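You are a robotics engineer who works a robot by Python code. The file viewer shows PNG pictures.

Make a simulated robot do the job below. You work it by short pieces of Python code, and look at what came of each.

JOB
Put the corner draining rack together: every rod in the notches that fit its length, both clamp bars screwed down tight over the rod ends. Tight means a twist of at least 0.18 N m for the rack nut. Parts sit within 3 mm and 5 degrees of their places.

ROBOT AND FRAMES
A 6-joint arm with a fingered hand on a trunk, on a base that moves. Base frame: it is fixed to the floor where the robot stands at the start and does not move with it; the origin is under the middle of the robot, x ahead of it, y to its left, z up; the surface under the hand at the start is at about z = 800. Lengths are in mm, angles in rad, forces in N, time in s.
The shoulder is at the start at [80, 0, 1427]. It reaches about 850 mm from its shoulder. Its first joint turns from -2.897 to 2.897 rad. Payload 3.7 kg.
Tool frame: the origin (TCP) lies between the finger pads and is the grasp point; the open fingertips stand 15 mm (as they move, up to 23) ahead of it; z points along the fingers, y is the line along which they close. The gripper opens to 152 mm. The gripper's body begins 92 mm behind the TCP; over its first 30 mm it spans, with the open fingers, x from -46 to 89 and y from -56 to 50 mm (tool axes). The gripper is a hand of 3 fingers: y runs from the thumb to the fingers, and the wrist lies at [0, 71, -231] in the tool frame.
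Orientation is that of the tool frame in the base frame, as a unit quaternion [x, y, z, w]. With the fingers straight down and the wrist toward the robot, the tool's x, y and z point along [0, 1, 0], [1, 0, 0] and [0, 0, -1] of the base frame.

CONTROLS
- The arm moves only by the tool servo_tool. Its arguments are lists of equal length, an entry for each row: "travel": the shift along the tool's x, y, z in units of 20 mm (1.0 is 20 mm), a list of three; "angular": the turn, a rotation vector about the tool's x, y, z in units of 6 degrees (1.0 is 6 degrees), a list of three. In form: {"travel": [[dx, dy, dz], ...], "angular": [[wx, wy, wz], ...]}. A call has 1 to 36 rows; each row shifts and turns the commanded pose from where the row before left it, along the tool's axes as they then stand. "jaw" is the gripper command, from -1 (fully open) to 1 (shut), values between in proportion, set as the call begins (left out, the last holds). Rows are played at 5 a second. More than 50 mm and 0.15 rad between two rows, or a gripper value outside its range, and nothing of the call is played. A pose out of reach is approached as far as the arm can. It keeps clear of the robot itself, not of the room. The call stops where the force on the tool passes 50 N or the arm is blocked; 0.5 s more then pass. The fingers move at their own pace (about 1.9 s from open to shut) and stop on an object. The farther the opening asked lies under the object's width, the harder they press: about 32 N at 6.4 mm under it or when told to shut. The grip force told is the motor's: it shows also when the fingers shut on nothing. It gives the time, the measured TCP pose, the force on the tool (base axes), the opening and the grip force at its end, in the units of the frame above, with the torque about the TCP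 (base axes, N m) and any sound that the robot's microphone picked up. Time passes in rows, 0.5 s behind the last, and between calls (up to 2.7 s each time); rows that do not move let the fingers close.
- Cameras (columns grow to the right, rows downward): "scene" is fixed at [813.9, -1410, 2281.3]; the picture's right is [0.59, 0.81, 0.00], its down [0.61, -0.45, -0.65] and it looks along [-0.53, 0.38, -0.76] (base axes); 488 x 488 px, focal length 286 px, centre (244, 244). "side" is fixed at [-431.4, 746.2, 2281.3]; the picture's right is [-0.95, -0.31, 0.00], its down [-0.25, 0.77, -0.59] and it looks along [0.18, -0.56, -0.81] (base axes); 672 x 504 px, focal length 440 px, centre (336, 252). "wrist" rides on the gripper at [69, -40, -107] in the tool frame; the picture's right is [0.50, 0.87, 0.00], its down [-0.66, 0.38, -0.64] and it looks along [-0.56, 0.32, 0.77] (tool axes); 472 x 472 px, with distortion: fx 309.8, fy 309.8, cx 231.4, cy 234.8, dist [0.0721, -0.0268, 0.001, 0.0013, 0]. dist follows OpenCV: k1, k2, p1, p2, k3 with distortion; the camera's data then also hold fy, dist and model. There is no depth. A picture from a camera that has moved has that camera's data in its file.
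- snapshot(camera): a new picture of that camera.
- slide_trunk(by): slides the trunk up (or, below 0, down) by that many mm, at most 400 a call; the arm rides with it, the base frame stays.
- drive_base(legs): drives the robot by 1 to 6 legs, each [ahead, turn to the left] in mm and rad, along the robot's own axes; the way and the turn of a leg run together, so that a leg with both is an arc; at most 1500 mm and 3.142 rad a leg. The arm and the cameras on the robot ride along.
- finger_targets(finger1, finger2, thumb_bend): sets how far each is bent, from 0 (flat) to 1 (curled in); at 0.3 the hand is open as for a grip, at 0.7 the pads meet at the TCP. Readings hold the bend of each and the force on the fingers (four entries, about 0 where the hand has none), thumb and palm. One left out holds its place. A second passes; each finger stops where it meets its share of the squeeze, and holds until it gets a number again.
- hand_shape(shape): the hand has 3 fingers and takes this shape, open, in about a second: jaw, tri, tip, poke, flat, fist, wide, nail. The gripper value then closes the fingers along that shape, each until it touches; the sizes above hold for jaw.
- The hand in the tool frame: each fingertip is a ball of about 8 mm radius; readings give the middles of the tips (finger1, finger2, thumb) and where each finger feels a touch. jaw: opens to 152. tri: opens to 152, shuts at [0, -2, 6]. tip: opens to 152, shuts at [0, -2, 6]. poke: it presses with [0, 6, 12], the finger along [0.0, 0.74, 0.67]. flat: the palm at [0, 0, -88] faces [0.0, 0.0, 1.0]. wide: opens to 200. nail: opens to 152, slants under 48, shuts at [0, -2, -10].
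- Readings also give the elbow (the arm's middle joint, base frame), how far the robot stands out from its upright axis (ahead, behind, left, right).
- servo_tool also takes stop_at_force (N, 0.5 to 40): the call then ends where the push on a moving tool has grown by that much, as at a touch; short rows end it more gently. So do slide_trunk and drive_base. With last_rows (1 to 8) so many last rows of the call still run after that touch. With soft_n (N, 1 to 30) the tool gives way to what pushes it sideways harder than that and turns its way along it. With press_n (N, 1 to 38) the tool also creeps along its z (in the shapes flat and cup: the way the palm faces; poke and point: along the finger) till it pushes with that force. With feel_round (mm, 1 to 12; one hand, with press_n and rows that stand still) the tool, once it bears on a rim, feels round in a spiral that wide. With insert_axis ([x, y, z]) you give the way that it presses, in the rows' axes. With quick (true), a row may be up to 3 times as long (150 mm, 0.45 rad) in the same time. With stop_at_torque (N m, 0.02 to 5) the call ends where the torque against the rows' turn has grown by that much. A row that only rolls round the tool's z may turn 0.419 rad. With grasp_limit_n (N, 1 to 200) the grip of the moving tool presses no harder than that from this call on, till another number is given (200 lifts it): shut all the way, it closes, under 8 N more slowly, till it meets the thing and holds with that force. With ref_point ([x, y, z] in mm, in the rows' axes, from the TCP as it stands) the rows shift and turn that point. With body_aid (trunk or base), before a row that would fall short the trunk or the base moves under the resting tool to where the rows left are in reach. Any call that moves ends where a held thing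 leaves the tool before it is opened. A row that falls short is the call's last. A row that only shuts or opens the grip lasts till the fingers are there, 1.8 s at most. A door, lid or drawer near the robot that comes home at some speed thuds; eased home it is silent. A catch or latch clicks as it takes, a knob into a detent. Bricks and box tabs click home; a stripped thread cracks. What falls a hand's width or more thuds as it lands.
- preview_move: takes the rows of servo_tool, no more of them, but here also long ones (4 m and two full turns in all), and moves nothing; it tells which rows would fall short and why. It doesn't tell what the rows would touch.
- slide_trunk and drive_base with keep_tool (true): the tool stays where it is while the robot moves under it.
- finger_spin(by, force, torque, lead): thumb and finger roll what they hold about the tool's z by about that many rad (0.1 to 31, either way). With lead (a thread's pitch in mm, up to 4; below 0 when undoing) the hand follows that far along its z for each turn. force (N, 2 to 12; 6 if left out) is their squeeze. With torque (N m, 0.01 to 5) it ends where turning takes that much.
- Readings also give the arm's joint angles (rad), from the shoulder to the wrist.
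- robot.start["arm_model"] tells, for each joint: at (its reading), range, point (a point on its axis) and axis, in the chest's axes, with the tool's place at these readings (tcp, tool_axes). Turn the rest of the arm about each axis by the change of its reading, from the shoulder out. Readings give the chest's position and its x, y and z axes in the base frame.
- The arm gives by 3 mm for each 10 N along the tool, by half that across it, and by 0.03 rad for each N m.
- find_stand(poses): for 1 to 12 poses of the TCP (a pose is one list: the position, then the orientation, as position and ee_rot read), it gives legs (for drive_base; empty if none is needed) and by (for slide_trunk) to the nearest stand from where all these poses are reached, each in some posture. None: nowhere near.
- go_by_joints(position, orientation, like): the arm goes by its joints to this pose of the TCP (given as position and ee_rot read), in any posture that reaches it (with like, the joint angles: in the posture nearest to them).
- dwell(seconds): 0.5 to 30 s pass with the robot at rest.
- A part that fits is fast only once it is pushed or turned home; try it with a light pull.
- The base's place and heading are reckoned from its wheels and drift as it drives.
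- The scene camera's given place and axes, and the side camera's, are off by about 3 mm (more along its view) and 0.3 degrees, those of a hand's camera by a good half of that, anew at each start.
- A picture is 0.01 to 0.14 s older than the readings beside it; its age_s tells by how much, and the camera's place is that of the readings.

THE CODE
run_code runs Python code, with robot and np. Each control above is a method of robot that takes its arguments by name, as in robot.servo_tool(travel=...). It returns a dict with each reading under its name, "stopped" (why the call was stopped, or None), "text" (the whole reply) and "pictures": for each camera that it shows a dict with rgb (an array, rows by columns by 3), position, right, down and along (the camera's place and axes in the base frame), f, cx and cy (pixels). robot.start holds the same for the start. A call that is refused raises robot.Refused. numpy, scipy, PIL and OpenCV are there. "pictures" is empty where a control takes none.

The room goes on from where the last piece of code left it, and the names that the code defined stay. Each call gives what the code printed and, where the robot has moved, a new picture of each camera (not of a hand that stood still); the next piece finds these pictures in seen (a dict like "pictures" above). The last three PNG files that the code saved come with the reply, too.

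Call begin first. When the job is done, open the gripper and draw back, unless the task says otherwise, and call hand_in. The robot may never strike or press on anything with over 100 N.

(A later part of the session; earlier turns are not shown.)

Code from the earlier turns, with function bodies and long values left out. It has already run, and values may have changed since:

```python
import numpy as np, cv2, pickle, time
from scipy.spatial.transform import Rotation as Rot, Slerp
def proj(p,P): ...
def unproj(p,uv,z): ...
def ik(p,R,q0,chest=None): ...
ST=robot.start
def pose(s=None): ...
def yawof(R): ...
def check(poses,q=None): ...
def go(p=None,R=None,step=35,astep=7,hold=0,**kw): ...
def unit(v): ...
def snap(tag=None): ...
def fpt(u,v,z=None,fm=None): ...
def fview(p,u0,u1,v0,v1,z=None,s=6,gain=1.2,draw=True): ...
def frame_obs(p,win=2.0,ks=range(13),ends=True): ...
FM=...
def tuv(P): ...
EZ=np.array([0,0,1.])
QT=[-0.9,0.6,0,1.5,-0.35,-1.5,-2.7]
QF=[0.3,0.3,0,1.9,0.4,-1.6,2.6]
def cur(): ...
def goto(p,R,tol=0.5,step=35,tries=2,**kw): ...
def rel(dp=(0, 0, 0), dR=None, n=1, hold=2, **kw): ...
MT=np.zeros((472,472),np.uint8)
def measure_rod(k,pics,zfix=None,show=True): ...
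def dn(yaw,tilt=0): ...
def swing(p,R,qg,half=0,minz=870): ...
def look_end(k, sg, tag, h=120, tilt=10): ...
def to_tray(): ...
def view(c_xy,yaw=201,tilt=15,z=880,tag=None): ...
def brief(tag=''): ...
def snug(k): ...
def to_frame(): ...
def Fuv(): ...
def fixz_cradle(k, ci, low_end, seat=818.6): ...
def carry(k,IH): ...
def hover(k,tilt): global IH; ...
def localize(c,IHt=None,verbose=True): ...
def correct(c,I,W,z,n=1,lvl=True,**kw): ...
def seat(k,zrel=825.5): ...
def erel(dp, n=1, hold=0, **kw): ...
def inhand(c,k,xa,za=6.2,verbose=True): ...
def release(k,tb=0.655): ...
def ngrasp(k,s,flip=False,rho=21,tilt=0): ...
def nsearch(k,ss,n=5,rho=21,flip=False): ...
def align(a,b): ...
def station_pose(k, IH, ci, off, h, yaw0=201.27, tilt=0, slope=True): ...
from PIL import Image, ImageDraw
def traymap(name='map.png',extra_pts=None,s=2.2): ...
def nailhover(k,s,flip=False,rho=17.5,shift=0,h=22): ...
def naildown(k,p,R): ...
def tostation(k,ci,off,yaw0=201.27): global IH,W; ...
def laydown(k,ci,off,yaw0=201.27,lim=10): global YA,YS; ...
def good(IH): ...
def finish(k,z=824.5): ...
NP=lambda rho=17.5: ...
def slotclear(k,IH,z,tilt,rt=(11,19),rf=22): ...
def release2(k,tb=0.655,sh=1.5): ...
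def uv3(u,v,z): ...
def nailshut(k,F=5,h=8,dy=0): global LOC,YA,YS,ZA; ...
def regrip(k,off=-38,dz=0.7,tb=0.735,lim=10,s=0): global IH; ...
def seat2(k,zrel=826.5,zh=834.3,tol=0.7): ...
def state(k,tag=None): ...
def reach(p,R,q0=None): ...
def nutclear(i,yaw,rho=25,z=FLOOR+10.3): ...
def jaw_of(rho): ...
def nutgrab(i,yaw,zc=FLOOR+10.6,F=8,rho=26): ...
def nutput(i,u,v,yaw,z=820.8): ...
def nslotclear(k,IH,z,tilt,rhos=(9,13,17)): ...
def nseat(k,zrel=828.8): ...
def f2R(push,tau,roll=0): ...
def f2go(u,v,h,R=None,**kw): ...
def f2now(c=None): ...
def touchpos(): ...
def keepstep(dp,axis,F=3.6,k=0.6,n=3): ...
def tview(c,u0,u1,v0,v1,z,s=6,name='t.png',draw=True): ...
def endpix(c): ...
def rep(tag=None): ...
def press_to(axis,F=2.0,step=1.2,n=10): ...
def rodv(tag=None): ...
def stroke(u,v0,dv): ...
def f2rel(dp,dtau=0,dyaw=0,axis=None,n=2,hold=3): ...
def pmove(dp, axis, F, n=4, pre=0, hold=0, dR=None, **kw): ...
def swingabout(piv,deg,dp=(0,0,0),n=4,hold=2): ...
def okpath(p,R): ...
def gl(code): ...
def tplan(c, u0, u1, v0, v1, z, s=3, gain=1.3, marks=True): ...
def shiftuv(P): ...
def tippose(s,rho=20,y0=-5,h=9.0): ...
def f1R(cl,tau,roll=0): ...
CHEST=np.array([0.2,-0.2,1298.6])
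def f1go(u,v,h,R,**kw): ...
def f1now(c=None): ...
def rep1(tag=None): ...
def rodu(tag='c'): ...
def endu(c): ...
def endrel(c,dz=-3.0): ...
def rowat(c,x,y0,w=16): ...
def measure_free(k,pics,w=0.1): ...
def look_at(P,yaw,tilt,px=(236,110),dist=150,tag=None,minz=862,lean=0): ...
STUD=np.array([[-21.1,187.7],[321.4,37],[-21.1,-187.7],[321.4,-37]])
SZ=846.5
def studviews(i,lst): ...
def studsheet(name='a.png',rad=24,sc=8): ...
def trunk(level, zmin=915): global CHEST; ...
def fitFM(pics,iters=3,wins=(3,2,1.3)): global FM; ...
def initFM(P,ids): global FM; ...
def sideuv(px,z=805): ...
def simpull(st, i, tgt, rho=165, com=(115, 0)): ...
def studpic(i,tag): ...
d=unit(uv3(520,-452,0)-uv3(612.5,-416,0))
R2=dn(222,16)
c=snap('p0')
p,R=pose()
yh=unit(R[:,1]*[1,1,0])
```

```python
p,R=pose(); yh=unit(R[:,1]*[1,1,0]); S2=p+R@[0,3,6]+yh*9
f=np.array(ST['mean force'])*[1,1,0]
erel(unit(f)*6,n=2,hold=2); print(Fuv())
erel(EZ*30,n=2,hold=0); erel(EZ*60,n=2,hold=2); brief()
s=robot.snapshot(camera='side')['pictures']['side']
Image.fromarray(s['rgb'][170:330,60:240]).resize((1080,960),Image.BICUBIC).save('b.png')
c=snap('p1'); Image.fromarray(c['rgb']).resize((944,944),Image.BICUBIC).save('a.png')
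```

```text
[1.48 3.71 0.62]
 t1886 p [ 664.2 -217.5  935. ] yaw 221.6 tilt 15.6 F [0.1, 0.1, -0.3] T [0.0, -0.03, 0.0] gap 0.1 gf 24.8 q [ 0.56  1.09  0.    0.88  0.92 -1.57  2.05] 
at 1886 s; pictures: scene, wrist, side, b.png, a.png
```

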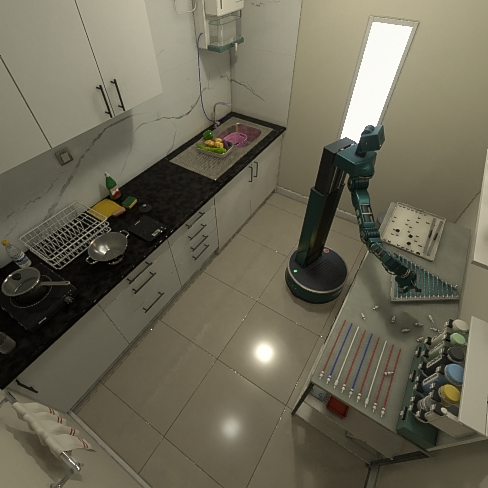

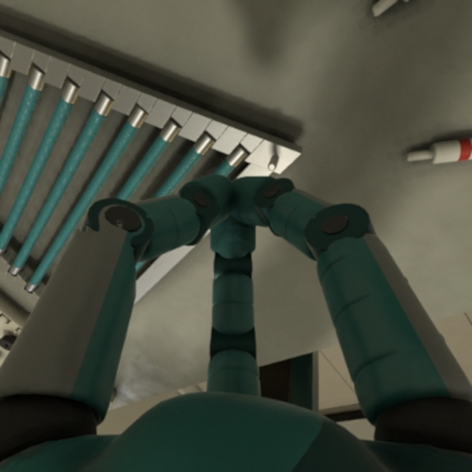

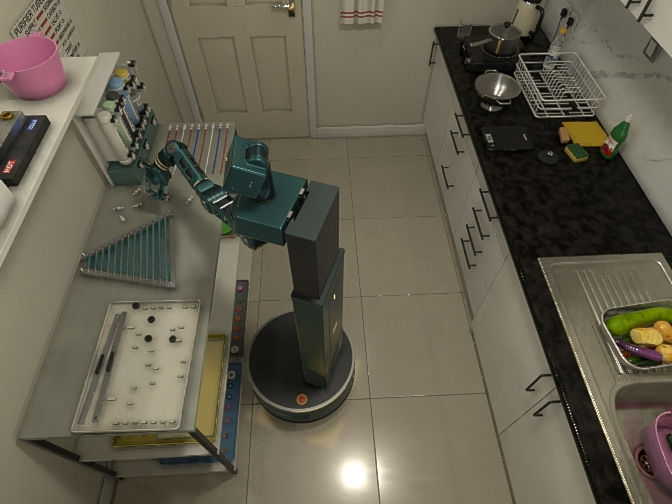

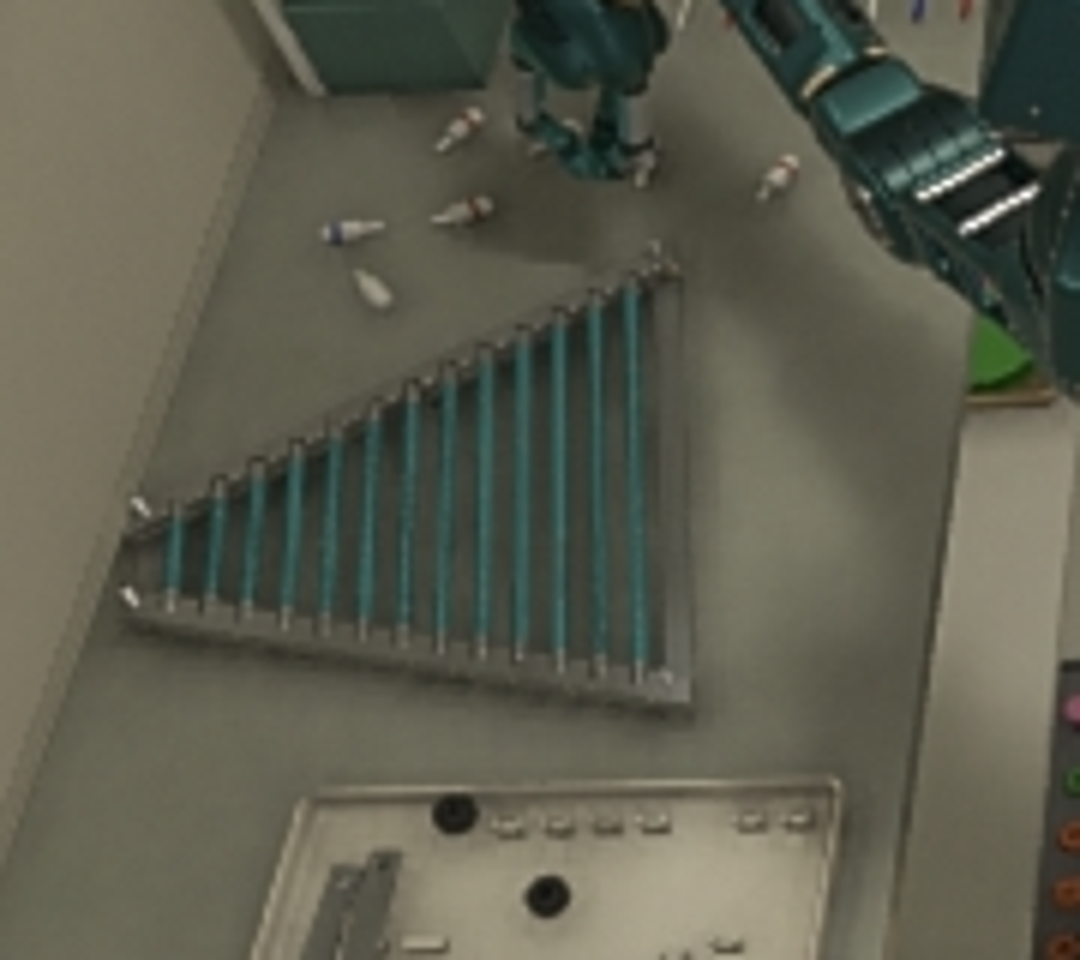

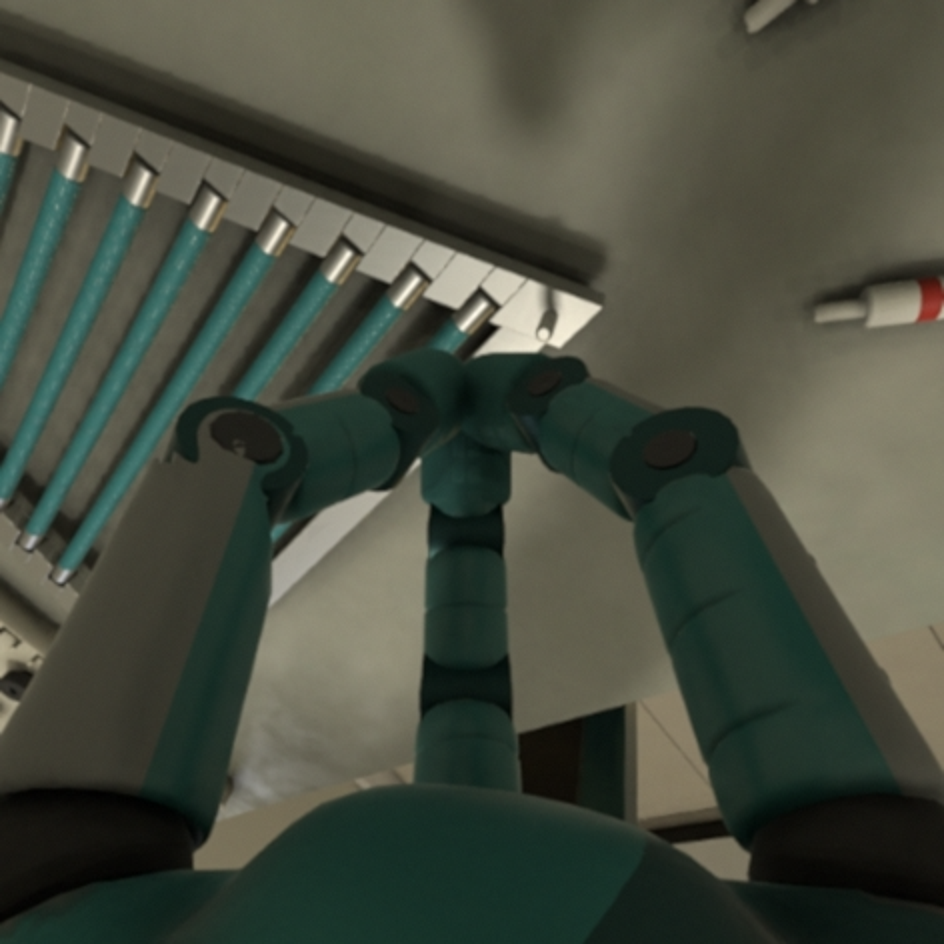

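```python
P2=unproj(c,np.array([272,166.5]),SZ); print('stud2',tuv(P2))
for nm,px in dict(s0=(665,676),s1=(126,594),s3=(138,502),s2=(655,248)).items(): print(nm,sideuv((60+px[0]/6-.5,170+px[1]/6-.5),SZ))
# rod ends seen in the wrist picture
E0=unproj(c,np.array([244,149.]),826); E6=unproj(c,np.array([38,69.]),826); print(tuv(E0),tuv(E6))
th=np.degrees(np.arctan2(*(E6-E0)[[1,0]]))-np.degrees(np.arctan2(11,25)); print(th)
Rm=Rot.from_euler('z',th,degrees=True).as_matrix()[:2,:2]; FM=FM.copy(); FM[2]=th; FM[:2]=P2[:2]-Rm@STUD[2]
c['mask']=MT
fitFM([c]); print([tuv(fpt(*S)).round(1) for S in STUD])
Image.fromarray(fview(c,-40,200,-210,-60,s=4)).save('a.png')
```

```text
stud2 [ 530.37 -442.7 ]
s0 [455.74 -75.73]
s1 [ 817.49 -157.62]
s3 [ 830.73 -232.36]
s2 [ 523.71 -441.57]
[ 548.51 -426.69] [ 683.46 -332.34]
32.48030423789133
FM [570.6  -51.23  32.99] uv [ 513.14 -254.73] n 13 6 rms 0.90
[array([454.3, -75.2]), array([ 820.3, -153.2]), array([ 530.6, -442.8]), array([ 835.4, -225.7])]
at 1886 s; pictures: a.png
```

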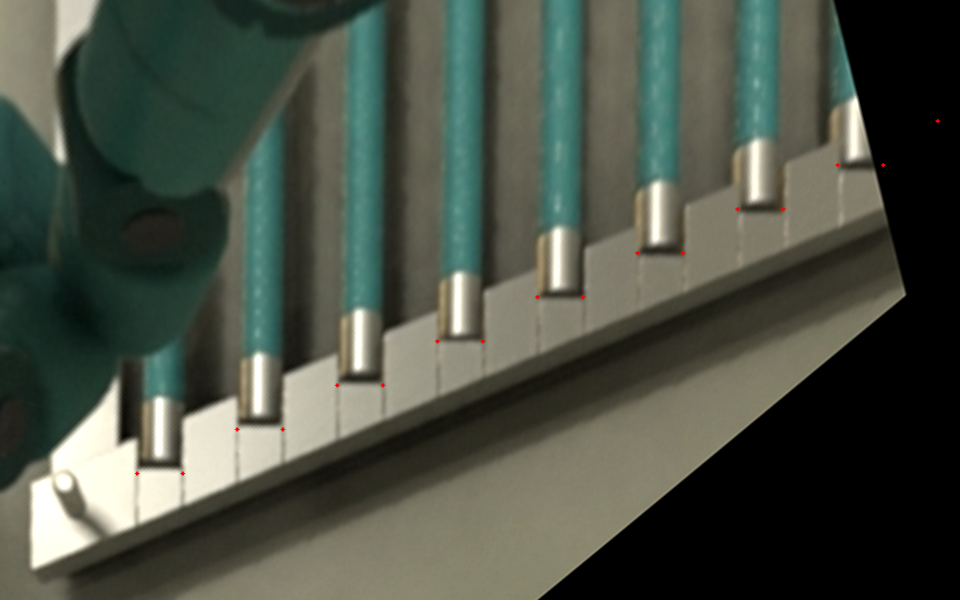

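```python
def st_of(fm): return np.r_[tuv(fpt(0,0,fm=fm) if False else np.r_[fm[:2],0]),np.radians(fm[2]-21.27)]
st0=st_of(np.array([613.27,-11.44,45.25])); st1=st_of(FM); print(st1, np.degrees(st1[2]))
for rho in (130,150,165,190,220):
    for com in ((115,0),(140,0)):
        print(rho,com,end=''); simpull(st0,2,(530.6,-442.8),rho,com)
```

```text
[ 513.14 -254.73    0.2 ] 11.722359236296395
130 (115, 0)  pull 2 (530.6, -442.8) -> origin [ 521. -254.] turn 9.3 studs [[470.0, -72.0], [531.0, -443.0]] u range 456.0 888.0 v range -460.0 -56.0
130 (140, 0)  pull 2 (530.6, -442.8) -> origin [ 517. -254.] turn 10.6 studs [[462.0, -74.0], [531.0, -443.0]] u range 448.0 888.0 v range -460.0 -57.0
150 (115, 0)  pull 2 (530.6, -442.8) -> origin [ 518. -254.] turn 10.3 studs [[464.0, -73.0], [531.0, -443.0]] u range 451.0 888.0 v range -460.0 -57.0
150 (140, 0)  pull 2 (530.6, -442.8) -> origin [ 515. -255.] turn 11.4 studs [[457.0, -75.0], [531.0, -443.0]] u range 443.0 888.0 v range -460.0 -58.0
165 (115, 0)  pull 2 (530.6, -442.8) -> origin [ 516. -254.] turn 11.0 studs [[459.0, -74.0], [531.0, -443.0]] u range 446.0 888.0 v range -460.0 -58.0
165 (140, 0)  pull 2 (530.6, -442.8) -> origin [ 513. -255.] turn 12.0 studs [[453.0, -76.0], [531.0, -443.0]] u range 439.0 888.0 v range -460.0 -59.0
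190 (115, 0)  pull 2 (530.6, -442.8) -> origin [ 512. -255.] turn 12.2 studs [[452.0, -76.0], [531.0, -443.0]] u range 438.0 888.0 v range -460.0 -59.0
190 (140, 0)  pull 2 (530.6, -442.8) -> origin [ 509. -255.] turn 13.0 studs [[446.0, -77.0], [531.0, -443.0]] u range 432.0 888.0 v range -460.0 -60.0
220 (115, 0)  pull 2 (530.6, -442.8) -> origin [ 508. -255.] turn 13.5 studs [[443.0, -78.0], [531.0, -443.0]] u range 429.0 888.0 v range -460.0 -60.0
220 (140, 0)  pull 2 (530.6, -442.8) -> origin [ 505. -256.] turn 14.2 studs [[439.0, -79.0], [531.0, -443.0]] u range 425.0 888.0 v range -460.0 -61.0
at 1886 s; pictures: none, as the robot has not moved
```

```python
RHO,COM=170,(130,0)
def seq(st,L):
    for i,t in L: st=simpull(st,i,t,RHO,COM)
    return st
print('A'); seq(st1,[(2,(420,-450)),(0,(340,-72)),(2,(340,-446)),(0,(338,-71))])
print('B'); seq(st1,[(2,(440,-455)),(0,(345,-75)),(2,(342,-448))])
print('C'); seq(st1,[(2,(360,-450)),(0,(345,-72)),(2,(340,-447))])
for lvl in (-100,0,100):
    CH0=CHEST.copy(); CHEST=np.array([0.2,-0.2,1298.6+lvl])
    print(lvl,[reach(uv3(u,v,845.5),dn(y,16),np.array([0.5,1,0,1,0.9,-1.4,2])) for u,v,y in [(542,-441,222),(430,-447,222),(352,-446,222),(440,-75,204),(352,-72,204)]])
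    CHEST=CH0
```

```text
A
  pull 2 (420, -450) -> origin [ 448. -263.] turn -2.1 studs [[434.0, -75.0], [420.0, -450.0]] u range 409.0 847.0 v range -465.0 -58.0
  pull 0 (340, -72) -> origin [ 389. -254.] turn 8.6 studs [[340.0, -72.0], [396.0, -443.0]] u range 327.0 781.0 v range -465.0 -59.0
  pull 2 (340, -446) -> origin [ 357. -258.] turn 1.5 studs [[331.0, -71.0], [340.0, -446.0]] u range 319.0 723.0 v range -462.0 -56.0
  pull 0 (338, -71) -> origin [ 361. -258.] turn 0.6 studs [[338.0, -71.0], [342.0, -446.0]] u range 321.0 695.0 v range -462.0 -56.0
B
  pull 2 (440, -455) -> origin [ 459. -267.] turn 0.7 studs [[436.0, -80.0], [440.0, -455.0]] u range 425.0 847.0 v range -470.0 -61.0
  pull 0 (345, -75) -> origin [ 400. -256.] turn 10.4 studs [[345.0, -75.0], [413.0, -444.0]] u range 332.0 791.0 v range -470.0 -62.0
  pull 2 (342, -448) -> origin [ 359. -260.] turn 1.3 studs [[333.0, -73.0], [342.0, -448.0]] u range 322.0 734.0 v range -464.0 -58.0
C
  pull 2 (360, -450) -> origin [ 410. -268.] turn -8.9 studs [[418.0, -79.0], [360.0, -450.0]] u range 347.0 847.0 v range -463.0 -56.0
  pull 0 (345, -72) -> origin [ 366. -260.] turn 0.0 studs [[345.0, -72.0], [345.0, -447.0]] u range 334.0 744.0 v range -464.0 -57.0
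  pull 2 (340, -447) -> origin [ 363. -260.] turn -0.7 studs [[344.0, -72.0], [340.0, -447.0]] u range 329.0 698.0 v range -463.0 -56.0
-100 [(0.0, array([ 0.55,  1.02,  0.  ,  0.68,  0.94, -1.41,  1.84])), (0.0, array([ 0.73,  0.78,  0.  ,  1.19,  0.98, -1.71,  1.96])), (0.0, array([ 0.88,  0.68,  0.  ,  1.39,  1.05, -1.87,  1.97])), (0.0, array([-0.16,  0.06,  0.  ,  2.44,  0.22, -1.54,  2.98])), (31.6, array([ 0.01, -0.12,  0.  ,  2.57,  0.4 , -1.58,  2.89]))]
0 [(0.0, array([ 0.55,  1.02,  0.  ,  0.68,  0.94, -1.41,  1.84])), (0.0, array([ 0.73,  0.78,  0.  ,  1.19,  0.98, -1.71,  1.96])), (0.0, array([ 0.88,  0.68,  0.  ,  1.39,  1.05, -1.87,  1.97])), (0.0, array([-0.16,  0.06,  0.  ,  2.44,  0.22, -1.54,  2.98])), (31.6, array([ 0.01, -0.12,  0.  ,  2.57,  0.4 , -1.58,  2.89]))]
100 [(0.0, array([ 0.55,  1.02,  0.  ,  0.68,  0.94, -1.41,  1.84])), (0.0, array([ 0.73,  0.78,  0.  ,  1.19,  0.98, -1.71,  1.96])), (0.0, array([ 0.88,  0.68,  0.  ,  1.39,  1.05, -1.87,  1.97])), (0.0, array([-0.16,  0.06,  0.  ,  2.44,  0.22, -1.54,  2.98])), (31.6, array([ 0.01, -0.12,  0.  ,  2.57,  0.4 , -1.58,  2.89]))]
at 1886 s; pictures: none, as the robot has not moved
```

```python
def hook(i,yaw,back=15):
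    R=dn(yaw,16); yh=unit(R[:,1]*[1,1,0]); S=fpt(*STUD[i],839)-R@[0,3,6]-yh*back
    goto(S+EZ*30,R,tries=2); r=rel(S-cur()[0],n=3,hold=2,stop_at_force=4); print('down',tuv(pose()[0]),pose()[0][2],Fuv(),r['stopped']); return r
def studnow():
    p,R=pose(); yh=unit(R[:,1]*[1,1,0]); return p+R@[0,3,6]+yh*9.5
def pull(tgt,steps=4,step=22,Fs=18):
    for k in range(steps):
        p,R=pose(); e=(uv3(*tgt,0)-studnow())*[1,1,0]; L=np.linalg.norm(e)
        if L<2: break
        r=rel(unit(e)*min(L,step)+EZ*(845.3-p[2]),n=2,hold=2,stop_at_force=Fs); F=Fuv(); print(tuv(studnow()),pose()[0][2],F,'dir %.0f'%(np.degrees(np.arctan2(F[1],F[0]))+180+21.27-yawof(R)),r['stopped'])
        if r['stopped'] or (k>0 and np.hypot(*F[:2])<3): break
r=hook(2,222)
if not r['stopped']:
    p,R=pose(); yh=unit(R[:,1]*[1,1,0]); r=rel(yh*10,n=3,hold=2,stop_at_force=5); print(tuv(studnow()),Fuv())
    pull((352,-449),4)
c=snap('p0'); Image.fromarray(c['rgb']).resize((944,944),Image.BICUBIC).save('a.png')
```

```text
down [ 545.77 -436.95] 846.4 [ 0.03 -0.14 -0.03] None
  >> stopped in row 5: the force on the tool changed by as much as was aske
[ 531.47 -442.89] [ 4.44  1.34 -0.55]
[ 510.41 -442.  ] 845.5 [10.16  3.65  0.88] dir -1 None
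[ 490.06 -441.37] 845.1 [10.04  5.58  0.47] dir 8 None
[ 467.35 -443.15] 845.7 [10.11  6.2   0.37] dir 10 None
[ 446.16 -442.76] 845.5 [11.43  6.48  1.51] dir 8 None
at 1897 s; pictures: scene, wrist, side, a.png
```

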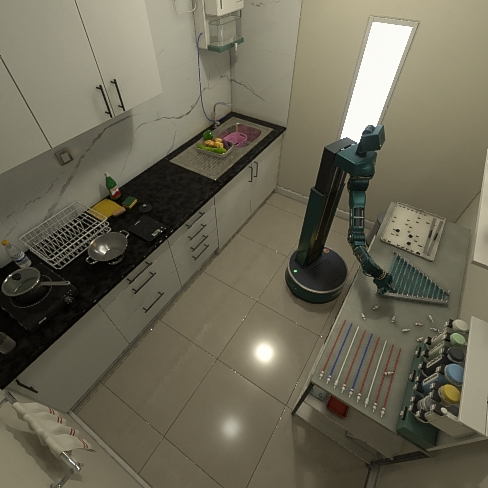

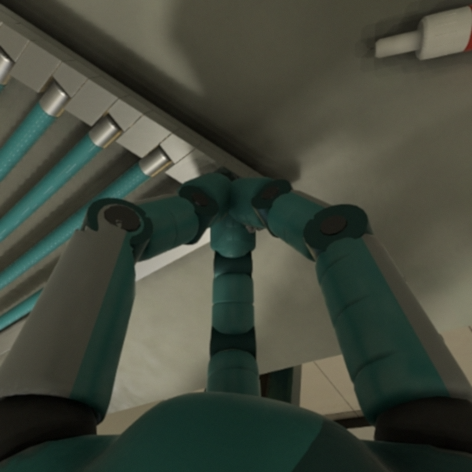

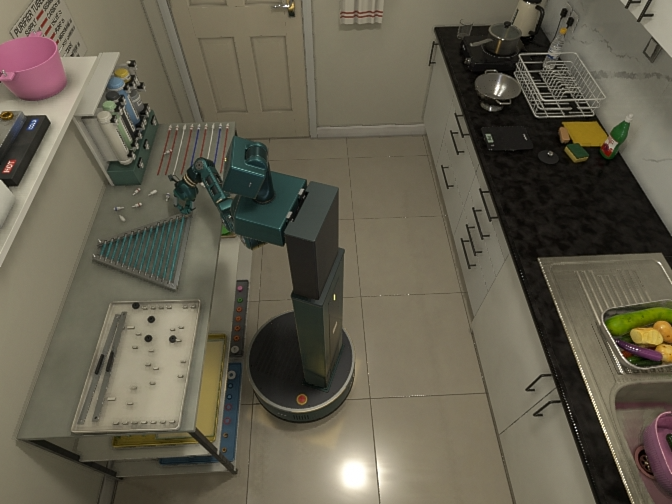

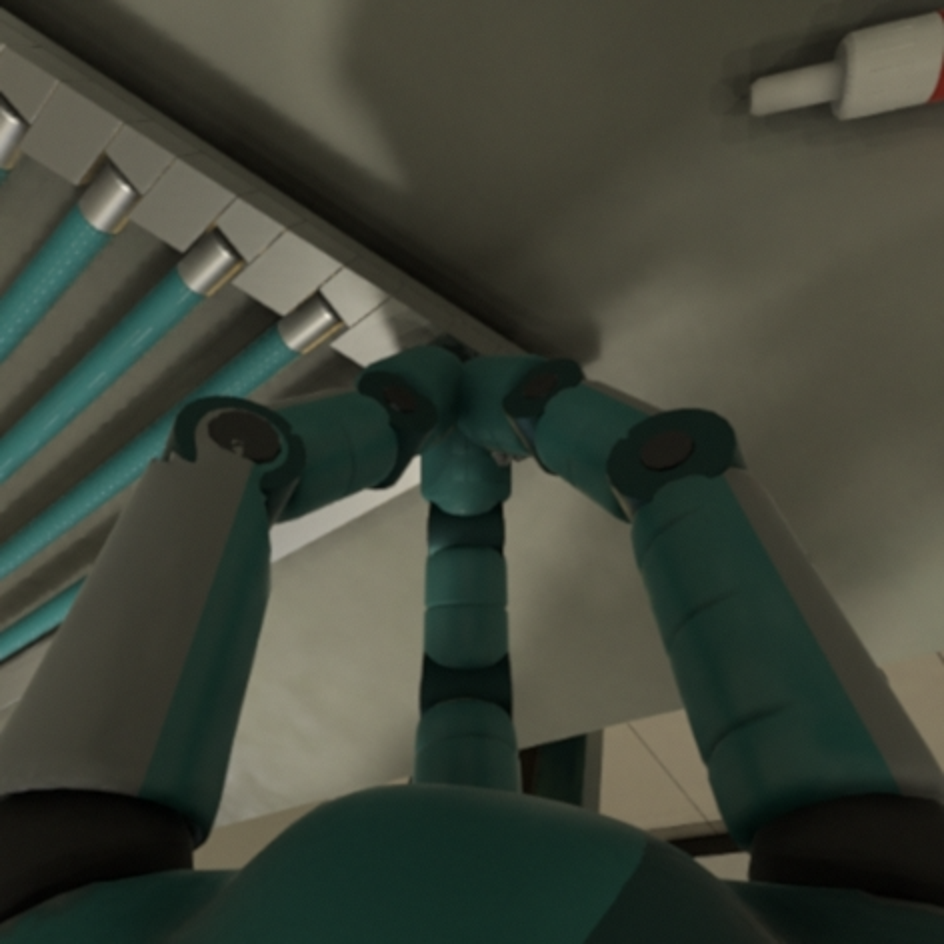

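```python
pull((350,-453),5)
def unhook():
    f=np.array(ST['mean force'])*[1,1,0]; p,R=pose(); yh=unit(R[:,1]*[1,1,0])
    erel(unit(f)*5-yh*4,n=2,hold=2); print(Fuv())
    erel(EZ*30,n=2,hold=0); erel(EZ*60,n=2,hold=2); brief()
unhook()
c=snap('p1'); c['mask']=MT; Image.fromarray(c['rgb']).resize((944,944),Image.BICUBIC).save('a.png')
```

```text
[ 424.07 -445.5 ] 844.8 [10.33  6.91  0.88] dir 13 None
[ 401.65 -447.11] 845.2 [ 9.83  6.41 -0.56] dir 12 None
[ 380.77 -450.55] 846.7 [10.99  7.46 -1.09] dir 13 None
[ 358.93 -452.91] 844.0 [12.27  6.74  2.25] dir 8 None
[ 349.82 -450.97] 845.7 [10.93  5.95 -1.1 ] dir 7 None
[ 0.41  0.71 -0.08]
 t1908 p [ 498.7 -286.1  935.3] yaw 222.1 tilt 15.9 F [-0.5, -0.1, -0.1] T [0.01, 0.02, 0.01] gap 0.1 gf 24.8 q [ 0.86  0.82  0.    1.47  1.11 -1.97  2.19]
at 1908 s; pictures: scene, wrist, side, a.png
```

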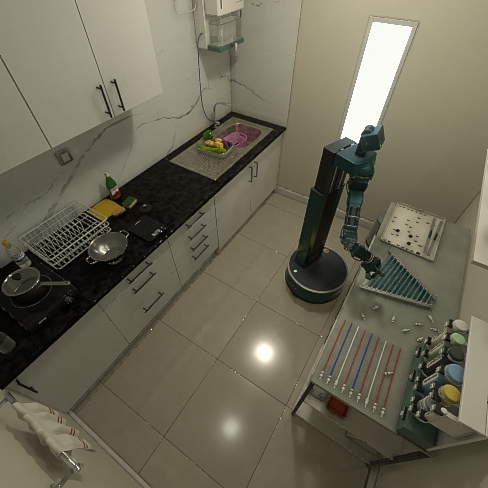

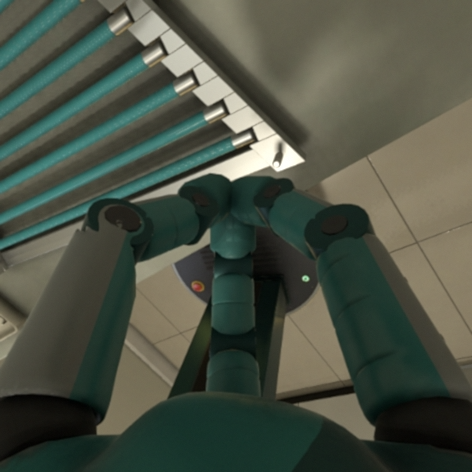

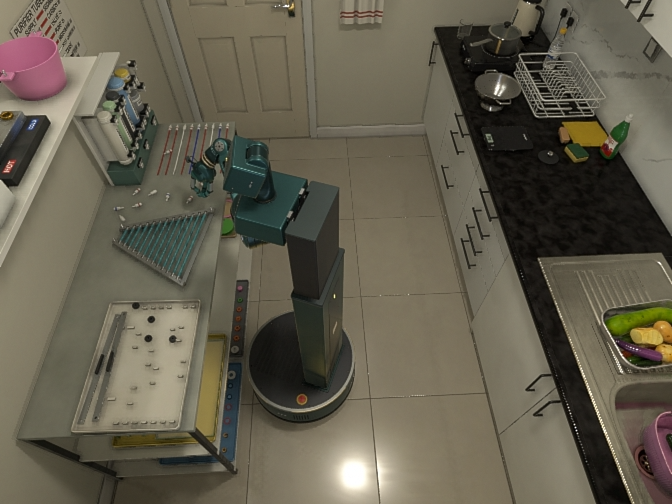

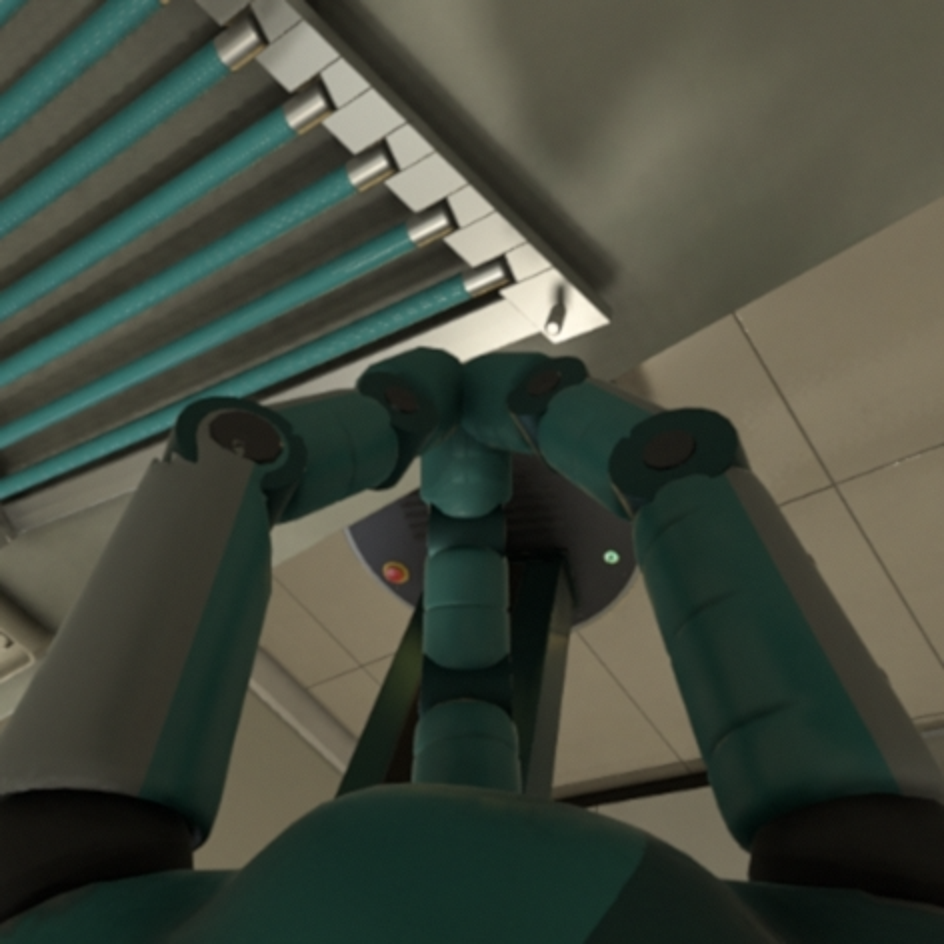

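```python
P2=unproj(c,np.array([276.5,163.5]),SZ); print('stud2',tuv(P2))
E0=unproj(c,np.array([252,136.]),826); E4=unproj(c,np.array([127,17.]),826)
th=np.degrees(np.arctan2(*(E4-E0)[[1,0]]))-np.degrees(np.arctan2(11,25)); print(th)
Rm=Rot.from_euler('z',th,degrees=True).as_matrix()[:2,:2]; FM=FM.copy(); FM[2]=th; FM[:2]=P2[:2]-Rm@STUD[2]
fitFM([c]); print([tuv(fpt(*S)).round(1) for S in STUD])
Image.fromarray(fview(c,-40,200,-210,-60,s=4)).save('a.png')
st2=st_of(FM); seq(st2,[(0,(342,-72))])
import inspect
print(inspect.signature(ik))
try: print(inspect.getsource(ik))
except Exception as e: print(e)
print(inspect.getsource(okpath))
```

```text
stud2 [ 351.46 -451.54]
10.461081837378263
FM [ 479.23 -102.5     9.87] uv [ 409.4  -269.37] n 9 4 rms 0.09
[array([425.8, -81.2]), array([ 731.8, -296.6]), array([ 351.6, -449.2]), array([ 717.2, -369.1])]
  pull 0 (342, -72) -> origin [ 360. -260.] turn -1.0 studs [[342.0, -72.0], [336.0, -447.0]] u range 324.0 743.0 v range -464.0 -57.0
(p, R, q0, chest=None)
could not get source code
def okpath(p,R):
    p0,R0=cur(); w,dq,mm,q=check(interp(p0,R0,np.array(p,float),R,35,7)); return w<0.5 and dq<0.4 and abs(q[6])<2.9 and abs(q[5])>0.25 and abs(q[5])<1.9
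at 1908 s; pictures: a.png
```

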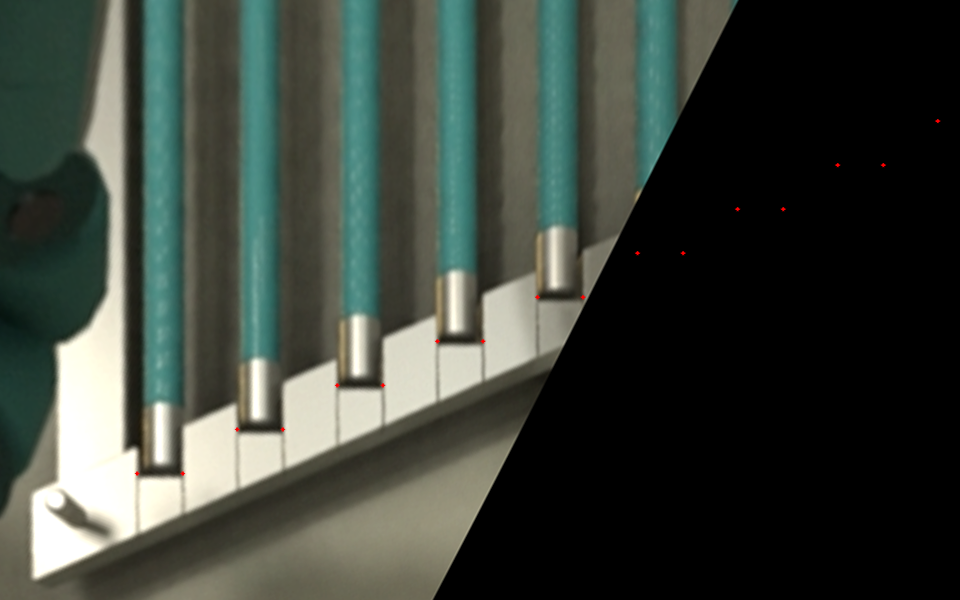

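```python
FM[:2]+=(P2-fpt(*STUD[2]))[:2]; print([tuv(fpt(*S)).round(1) for S in STUD])
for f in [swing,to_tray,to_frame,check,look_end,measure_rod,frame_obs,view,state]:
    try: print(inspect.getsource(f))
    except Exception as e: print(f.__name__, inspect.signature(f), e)
print(QT,QF)
qT=np.array([0,0.3,0,2,-0.5,-1.5,-2.4])
for lvl in (0,60,130):
    ch=np.array([0.2,-0.2,1298.6+lvl]); out=[]
    for u,v,y in [(440,-85,168),(390,-78,168),(354,-75,168)]:
        q,e=ik(uv3(u,v,845.5),dn(y,16),qT,ch); out.append((round(e,1),np.round(q,2)))
    print(lvl,out)
```

```text
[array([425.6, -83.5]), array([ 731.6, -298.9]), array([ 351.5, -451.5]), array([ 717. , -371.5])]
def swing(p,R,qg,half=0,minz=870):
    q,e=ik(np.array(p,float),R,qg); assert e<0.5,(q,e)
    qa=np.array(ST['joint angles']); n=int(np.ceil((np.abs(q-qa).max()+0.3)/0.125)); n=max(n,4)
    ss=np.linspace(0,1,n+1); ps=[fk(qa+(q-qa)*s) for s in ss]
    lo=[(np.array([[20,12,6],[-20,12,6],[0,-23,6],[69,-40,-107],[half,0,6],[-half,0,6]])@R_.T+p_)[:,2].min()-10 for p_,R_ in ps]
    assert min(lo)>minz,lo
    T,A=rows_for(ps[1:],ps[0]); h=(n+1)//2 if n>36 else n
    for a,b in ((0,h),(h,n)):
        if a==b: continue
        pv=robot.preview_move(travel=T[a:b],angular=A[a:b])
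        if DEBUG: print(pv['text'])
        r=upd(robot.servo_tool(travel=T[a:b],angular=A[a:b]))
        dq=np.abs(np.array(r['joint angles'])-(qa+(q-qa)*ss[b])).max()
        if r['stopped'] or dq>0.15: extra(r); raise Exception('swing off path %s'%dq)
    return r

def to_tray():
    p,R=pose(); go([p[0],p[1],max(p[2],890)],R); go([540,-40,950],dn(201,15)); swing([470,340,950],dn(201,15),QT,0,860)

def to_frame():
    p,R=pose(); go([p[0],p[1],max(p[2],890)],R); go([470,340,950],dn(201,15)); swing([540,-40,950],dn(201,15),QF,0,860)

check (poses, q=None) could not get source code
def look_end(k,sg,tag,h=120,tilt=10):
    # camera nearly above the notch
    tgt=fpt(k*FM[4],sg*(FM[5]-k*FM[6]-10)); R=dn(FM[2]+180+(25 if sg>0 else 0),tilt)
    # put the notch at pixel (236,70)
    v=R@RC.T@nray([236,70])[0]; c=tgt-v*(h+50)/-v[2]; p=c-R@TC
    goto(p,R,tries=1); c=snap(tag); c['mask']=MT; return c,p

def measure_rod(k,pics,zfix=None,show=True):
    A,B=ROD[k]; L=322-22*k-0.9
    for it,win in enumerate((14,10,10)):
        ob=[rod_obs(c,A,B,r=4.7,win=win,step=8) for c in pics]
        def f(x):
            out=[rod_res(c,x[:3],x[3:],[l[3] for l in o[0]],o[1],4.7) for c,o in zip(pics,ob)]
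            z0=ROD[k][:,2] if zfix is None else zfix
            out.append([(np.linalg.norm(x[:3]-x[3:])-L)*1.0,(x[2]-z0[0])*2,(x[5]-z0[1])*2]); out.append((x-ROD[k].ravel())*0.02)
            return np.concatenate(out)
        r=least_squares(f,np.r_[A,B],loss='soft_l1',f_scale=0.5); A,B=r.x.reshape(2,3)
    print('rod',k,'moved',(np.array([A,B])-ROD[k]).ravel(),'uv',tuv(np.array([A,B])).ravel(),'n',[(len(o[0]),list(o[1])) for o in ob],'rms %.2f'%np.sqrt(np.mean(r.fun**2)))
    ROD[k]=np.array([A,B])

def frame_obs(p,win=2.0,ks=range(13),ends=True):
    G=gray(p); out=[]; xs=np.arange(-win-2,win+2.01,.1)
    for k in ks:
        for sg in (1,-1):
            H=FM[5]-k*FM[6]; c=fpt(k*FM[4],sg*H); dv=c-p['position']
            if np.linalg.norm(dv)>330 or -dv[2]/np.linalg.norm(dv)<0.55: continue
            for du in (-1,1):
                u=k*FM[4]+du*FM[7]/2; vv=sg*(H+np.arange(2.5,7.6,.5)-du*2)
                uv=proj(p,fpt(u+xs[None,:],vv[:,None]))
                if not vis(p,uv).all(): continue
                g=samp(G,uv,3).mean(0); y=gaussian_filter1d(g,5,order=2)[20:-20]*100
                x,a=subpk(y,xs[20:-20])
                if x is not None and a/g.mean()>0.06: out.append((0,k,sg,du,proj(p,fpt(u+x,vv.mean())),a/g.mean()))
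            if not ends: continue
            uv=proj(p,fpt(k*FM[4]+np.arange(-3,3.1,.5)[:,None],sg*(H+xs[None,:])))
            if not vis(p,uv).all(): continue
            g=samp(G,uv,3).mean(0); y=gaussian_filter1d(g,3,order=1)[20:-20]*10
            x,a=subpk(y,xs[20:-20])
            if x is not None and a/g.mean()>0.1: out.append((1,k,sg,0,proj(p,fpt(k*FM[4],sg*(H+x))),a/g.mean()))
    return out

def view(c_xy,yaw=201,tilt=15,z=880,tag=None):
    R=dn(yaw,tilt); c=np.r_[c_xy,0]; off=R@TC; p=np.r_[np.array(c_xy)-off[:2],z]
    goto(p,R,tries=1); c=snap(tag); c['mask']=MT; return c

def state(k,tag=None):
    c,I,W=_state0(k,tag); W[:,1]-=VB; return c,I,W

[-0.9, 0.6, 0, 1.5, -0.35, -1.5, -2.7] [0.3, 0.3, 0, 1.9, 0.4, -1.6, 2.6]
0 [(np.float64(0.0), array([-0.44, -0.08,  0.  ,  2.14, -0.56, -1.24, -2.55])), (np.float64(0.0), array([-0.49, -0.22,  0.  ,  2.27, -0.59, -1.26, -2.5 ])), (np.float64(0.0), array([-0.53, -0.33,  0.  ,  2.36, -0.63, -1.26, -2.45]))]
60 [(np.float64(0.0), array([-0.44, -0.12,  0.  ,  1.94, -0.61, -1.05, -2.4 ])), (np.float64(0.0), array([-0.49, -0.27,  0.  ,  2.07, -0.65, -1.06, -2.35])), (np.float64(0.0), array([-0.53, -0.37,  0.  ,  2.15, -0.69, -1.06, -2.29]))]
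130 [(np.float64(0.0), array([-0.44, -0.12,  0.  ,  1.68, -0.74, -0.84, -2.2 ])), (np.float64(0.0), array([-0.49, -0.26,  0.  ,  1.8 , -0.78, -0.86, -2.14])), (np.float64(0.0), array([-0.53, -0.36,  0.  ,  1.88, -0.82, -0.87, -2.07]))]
at 1908 s; pictures: none, as the robot has not moved
```

```python
trunk(0); brief()
goto([540,-40,1000],dn(215,15),tries=1); brief()
go([540,-40,950],dn(201,15)); swing([470,340,950],dn(201,15),QT,0,860); brief()
```

```text
trunk [0.6, -0.0, 1298.0] [-659.0, 181.0] tool z 1034.3
 t1909 p [ 500.8 -285.9 1034.3] yaw 222.1 tilt 15.9 F [-0.3, 0.4, 0.8] T [0.04, -0.04, -0.01] gap 0.1 gf 25.0 q [ 0.86  0.82  0.    1.47  1.11 -1.96  2.19] 
 t1912 p [ 539.1  -39.2 1001.5] yaw 215.2 tilt 15.1 F [-0.8, -0.3, -0.2] T [-0.01, -0.01, -0.02] gap 0.1 gf 24.3 q [ 0.31  0.49  0.    2.03  0.72 -1.75  2.65] 
 t1923 p [468.6 339.4 950. ] yaw 200.9 tilt 14.9 F [-0.6, 0.6, -0.3] T [-0.04, -0.02, -0.01] gap 0.1 gf 24.6 q [-0.83  0.45  0.    1.85 -0.38 -1.41 -2.79]
at 1923 s; pictures: scene, wrist, side
```

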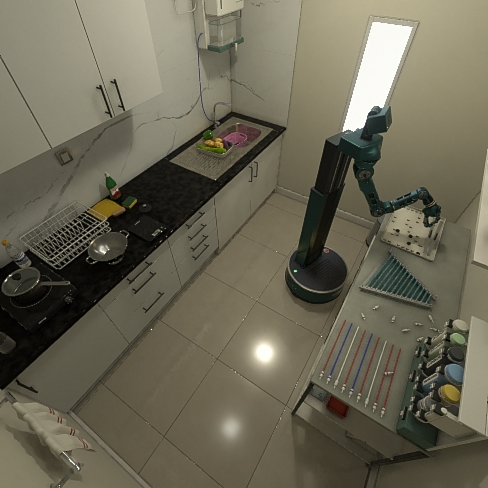

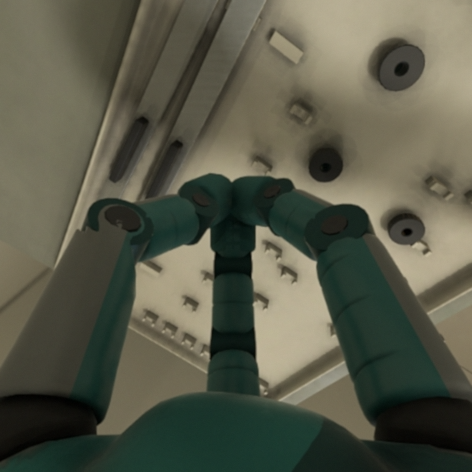

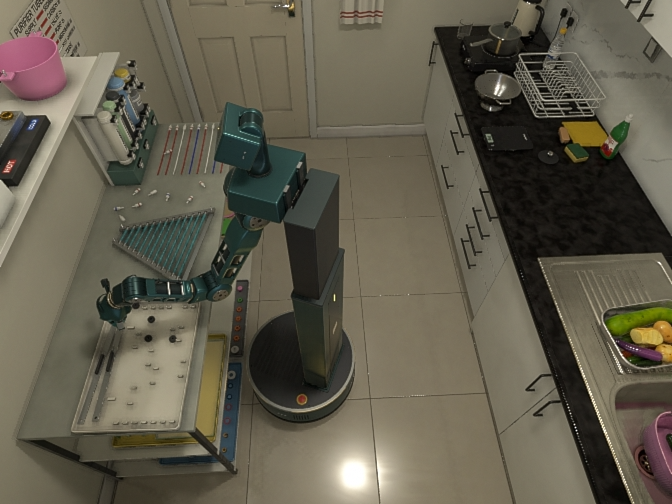

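```python
R=dn(168,16); yh=unit(R[:,1]*[1,1,0]); S=fpt(*STUD[0],839)-R@[0,3,6]-yh*15
goto(S+EZ*90,R,tries=1); brief()
c=snap('p1'); c['mask']=MT; im=c['rgb'].copy(); print(proj(c,fpt(*STUD[0],SZ)))
Image.fromarray(im).resize((944,944),Image.BICUBIC).save('a.png')
Image.fromarray(fview(c,-40,200,60,210,s=4)).save('b.png')
```

```text
t1925 p [443.8  73.7 934.9] yaw 168.1 tilt 16.0 F [0.0, 0.1, 0.3] T [-0.01, 0.03, 0.02] gap 0.1 gf 25.0 q [-0.4   0.07  0.    2.37 -0.49 -1.56 -2.76] 
[285.05 168.67]
at 1925 s; pictures: scene, wrist, side, a.png, b.png
```

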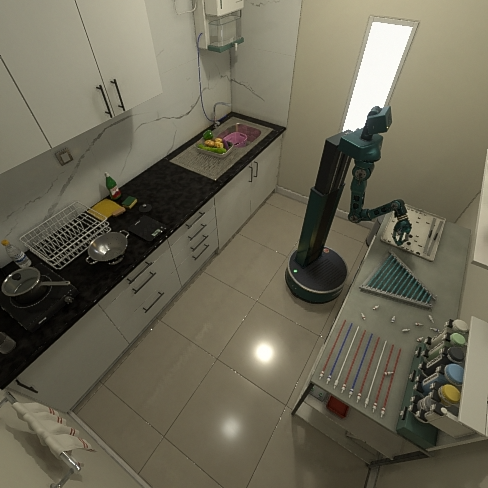

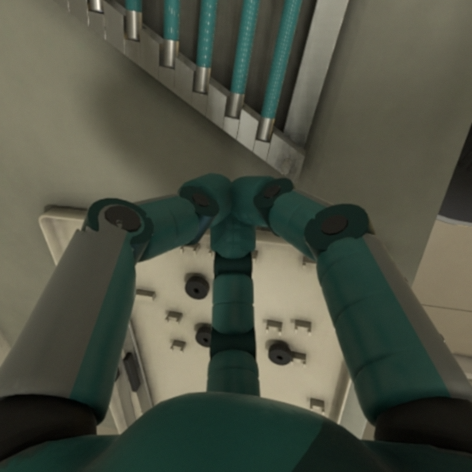

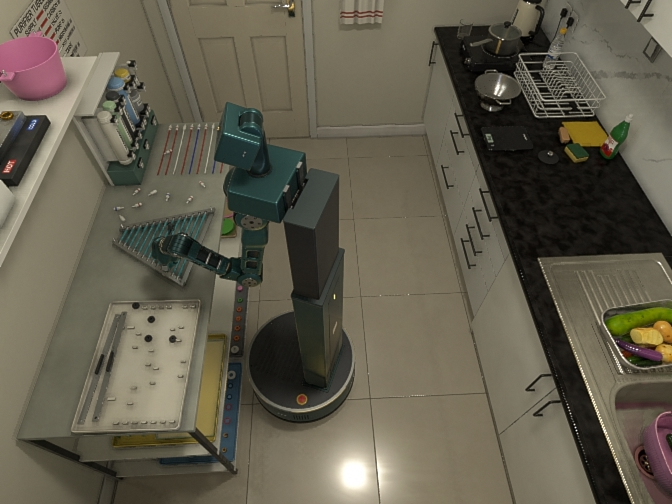

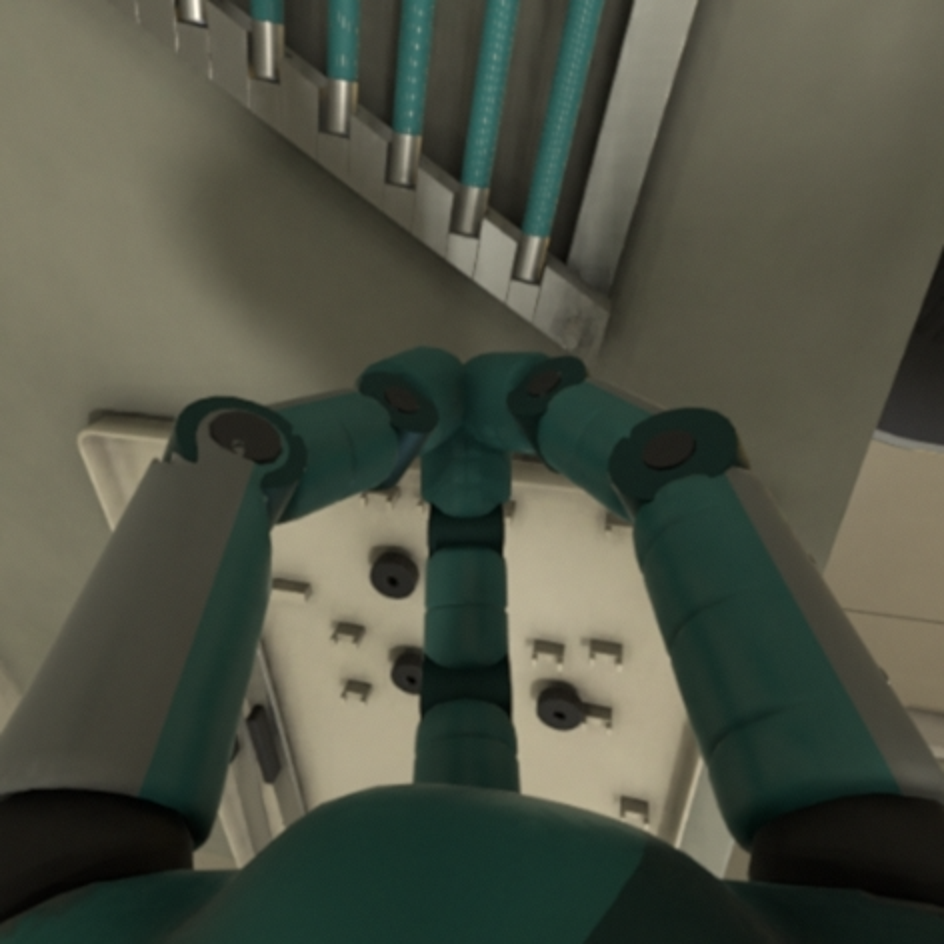

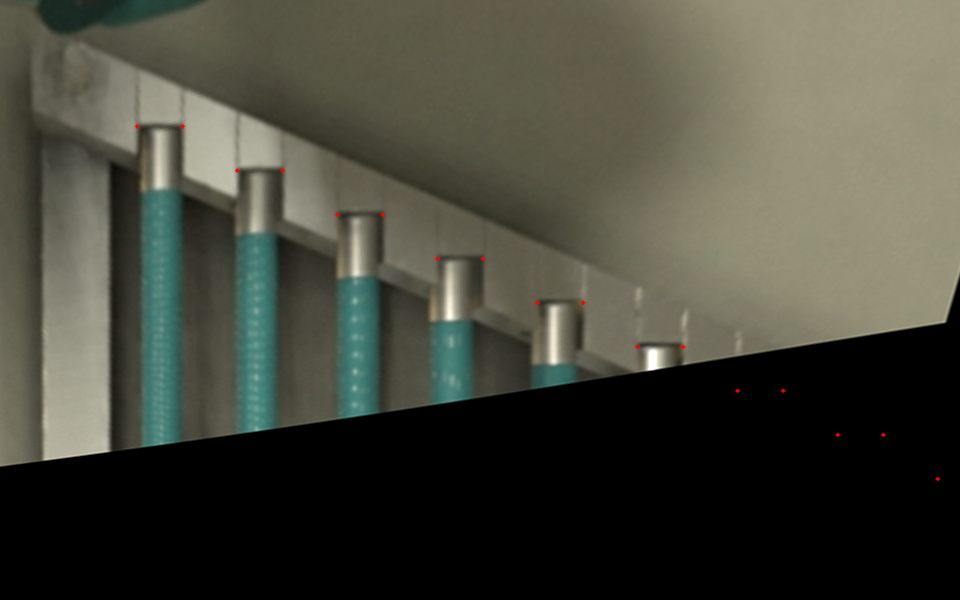

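```python
r=hook(0,168)
if not r['stopped']:
    p,R=pose(); yh=unit(R[:,1]*[1,1,0]); r=rel(yh*10,n=3,hold=2,stop_at_force=5); print(tuv(studnow()),Fuv())
    pull((340,-70),2)
c=snap('p0'); Image.fromarray(c['rgb']).resize((944,944),Image.BICUBIC).save('a.png')
```

```text
down [439.34 -90.65] 845.3 [-0.02  0.24  0.02] None
  >> stopped in row 4: the force on the tool changed by as much as was aske
[426.18 -83.93] [-0.02  0.24  0.02]
[406.59 -80.69] 845.5 [ 9.97 -5.1   1.18] dir 6 None
[385.51 -79.36] 847.2 [ 9.48 -7.07  0.65] dir -3 None
at 1933 s; pictures: scene, wrist, side, a.png
```

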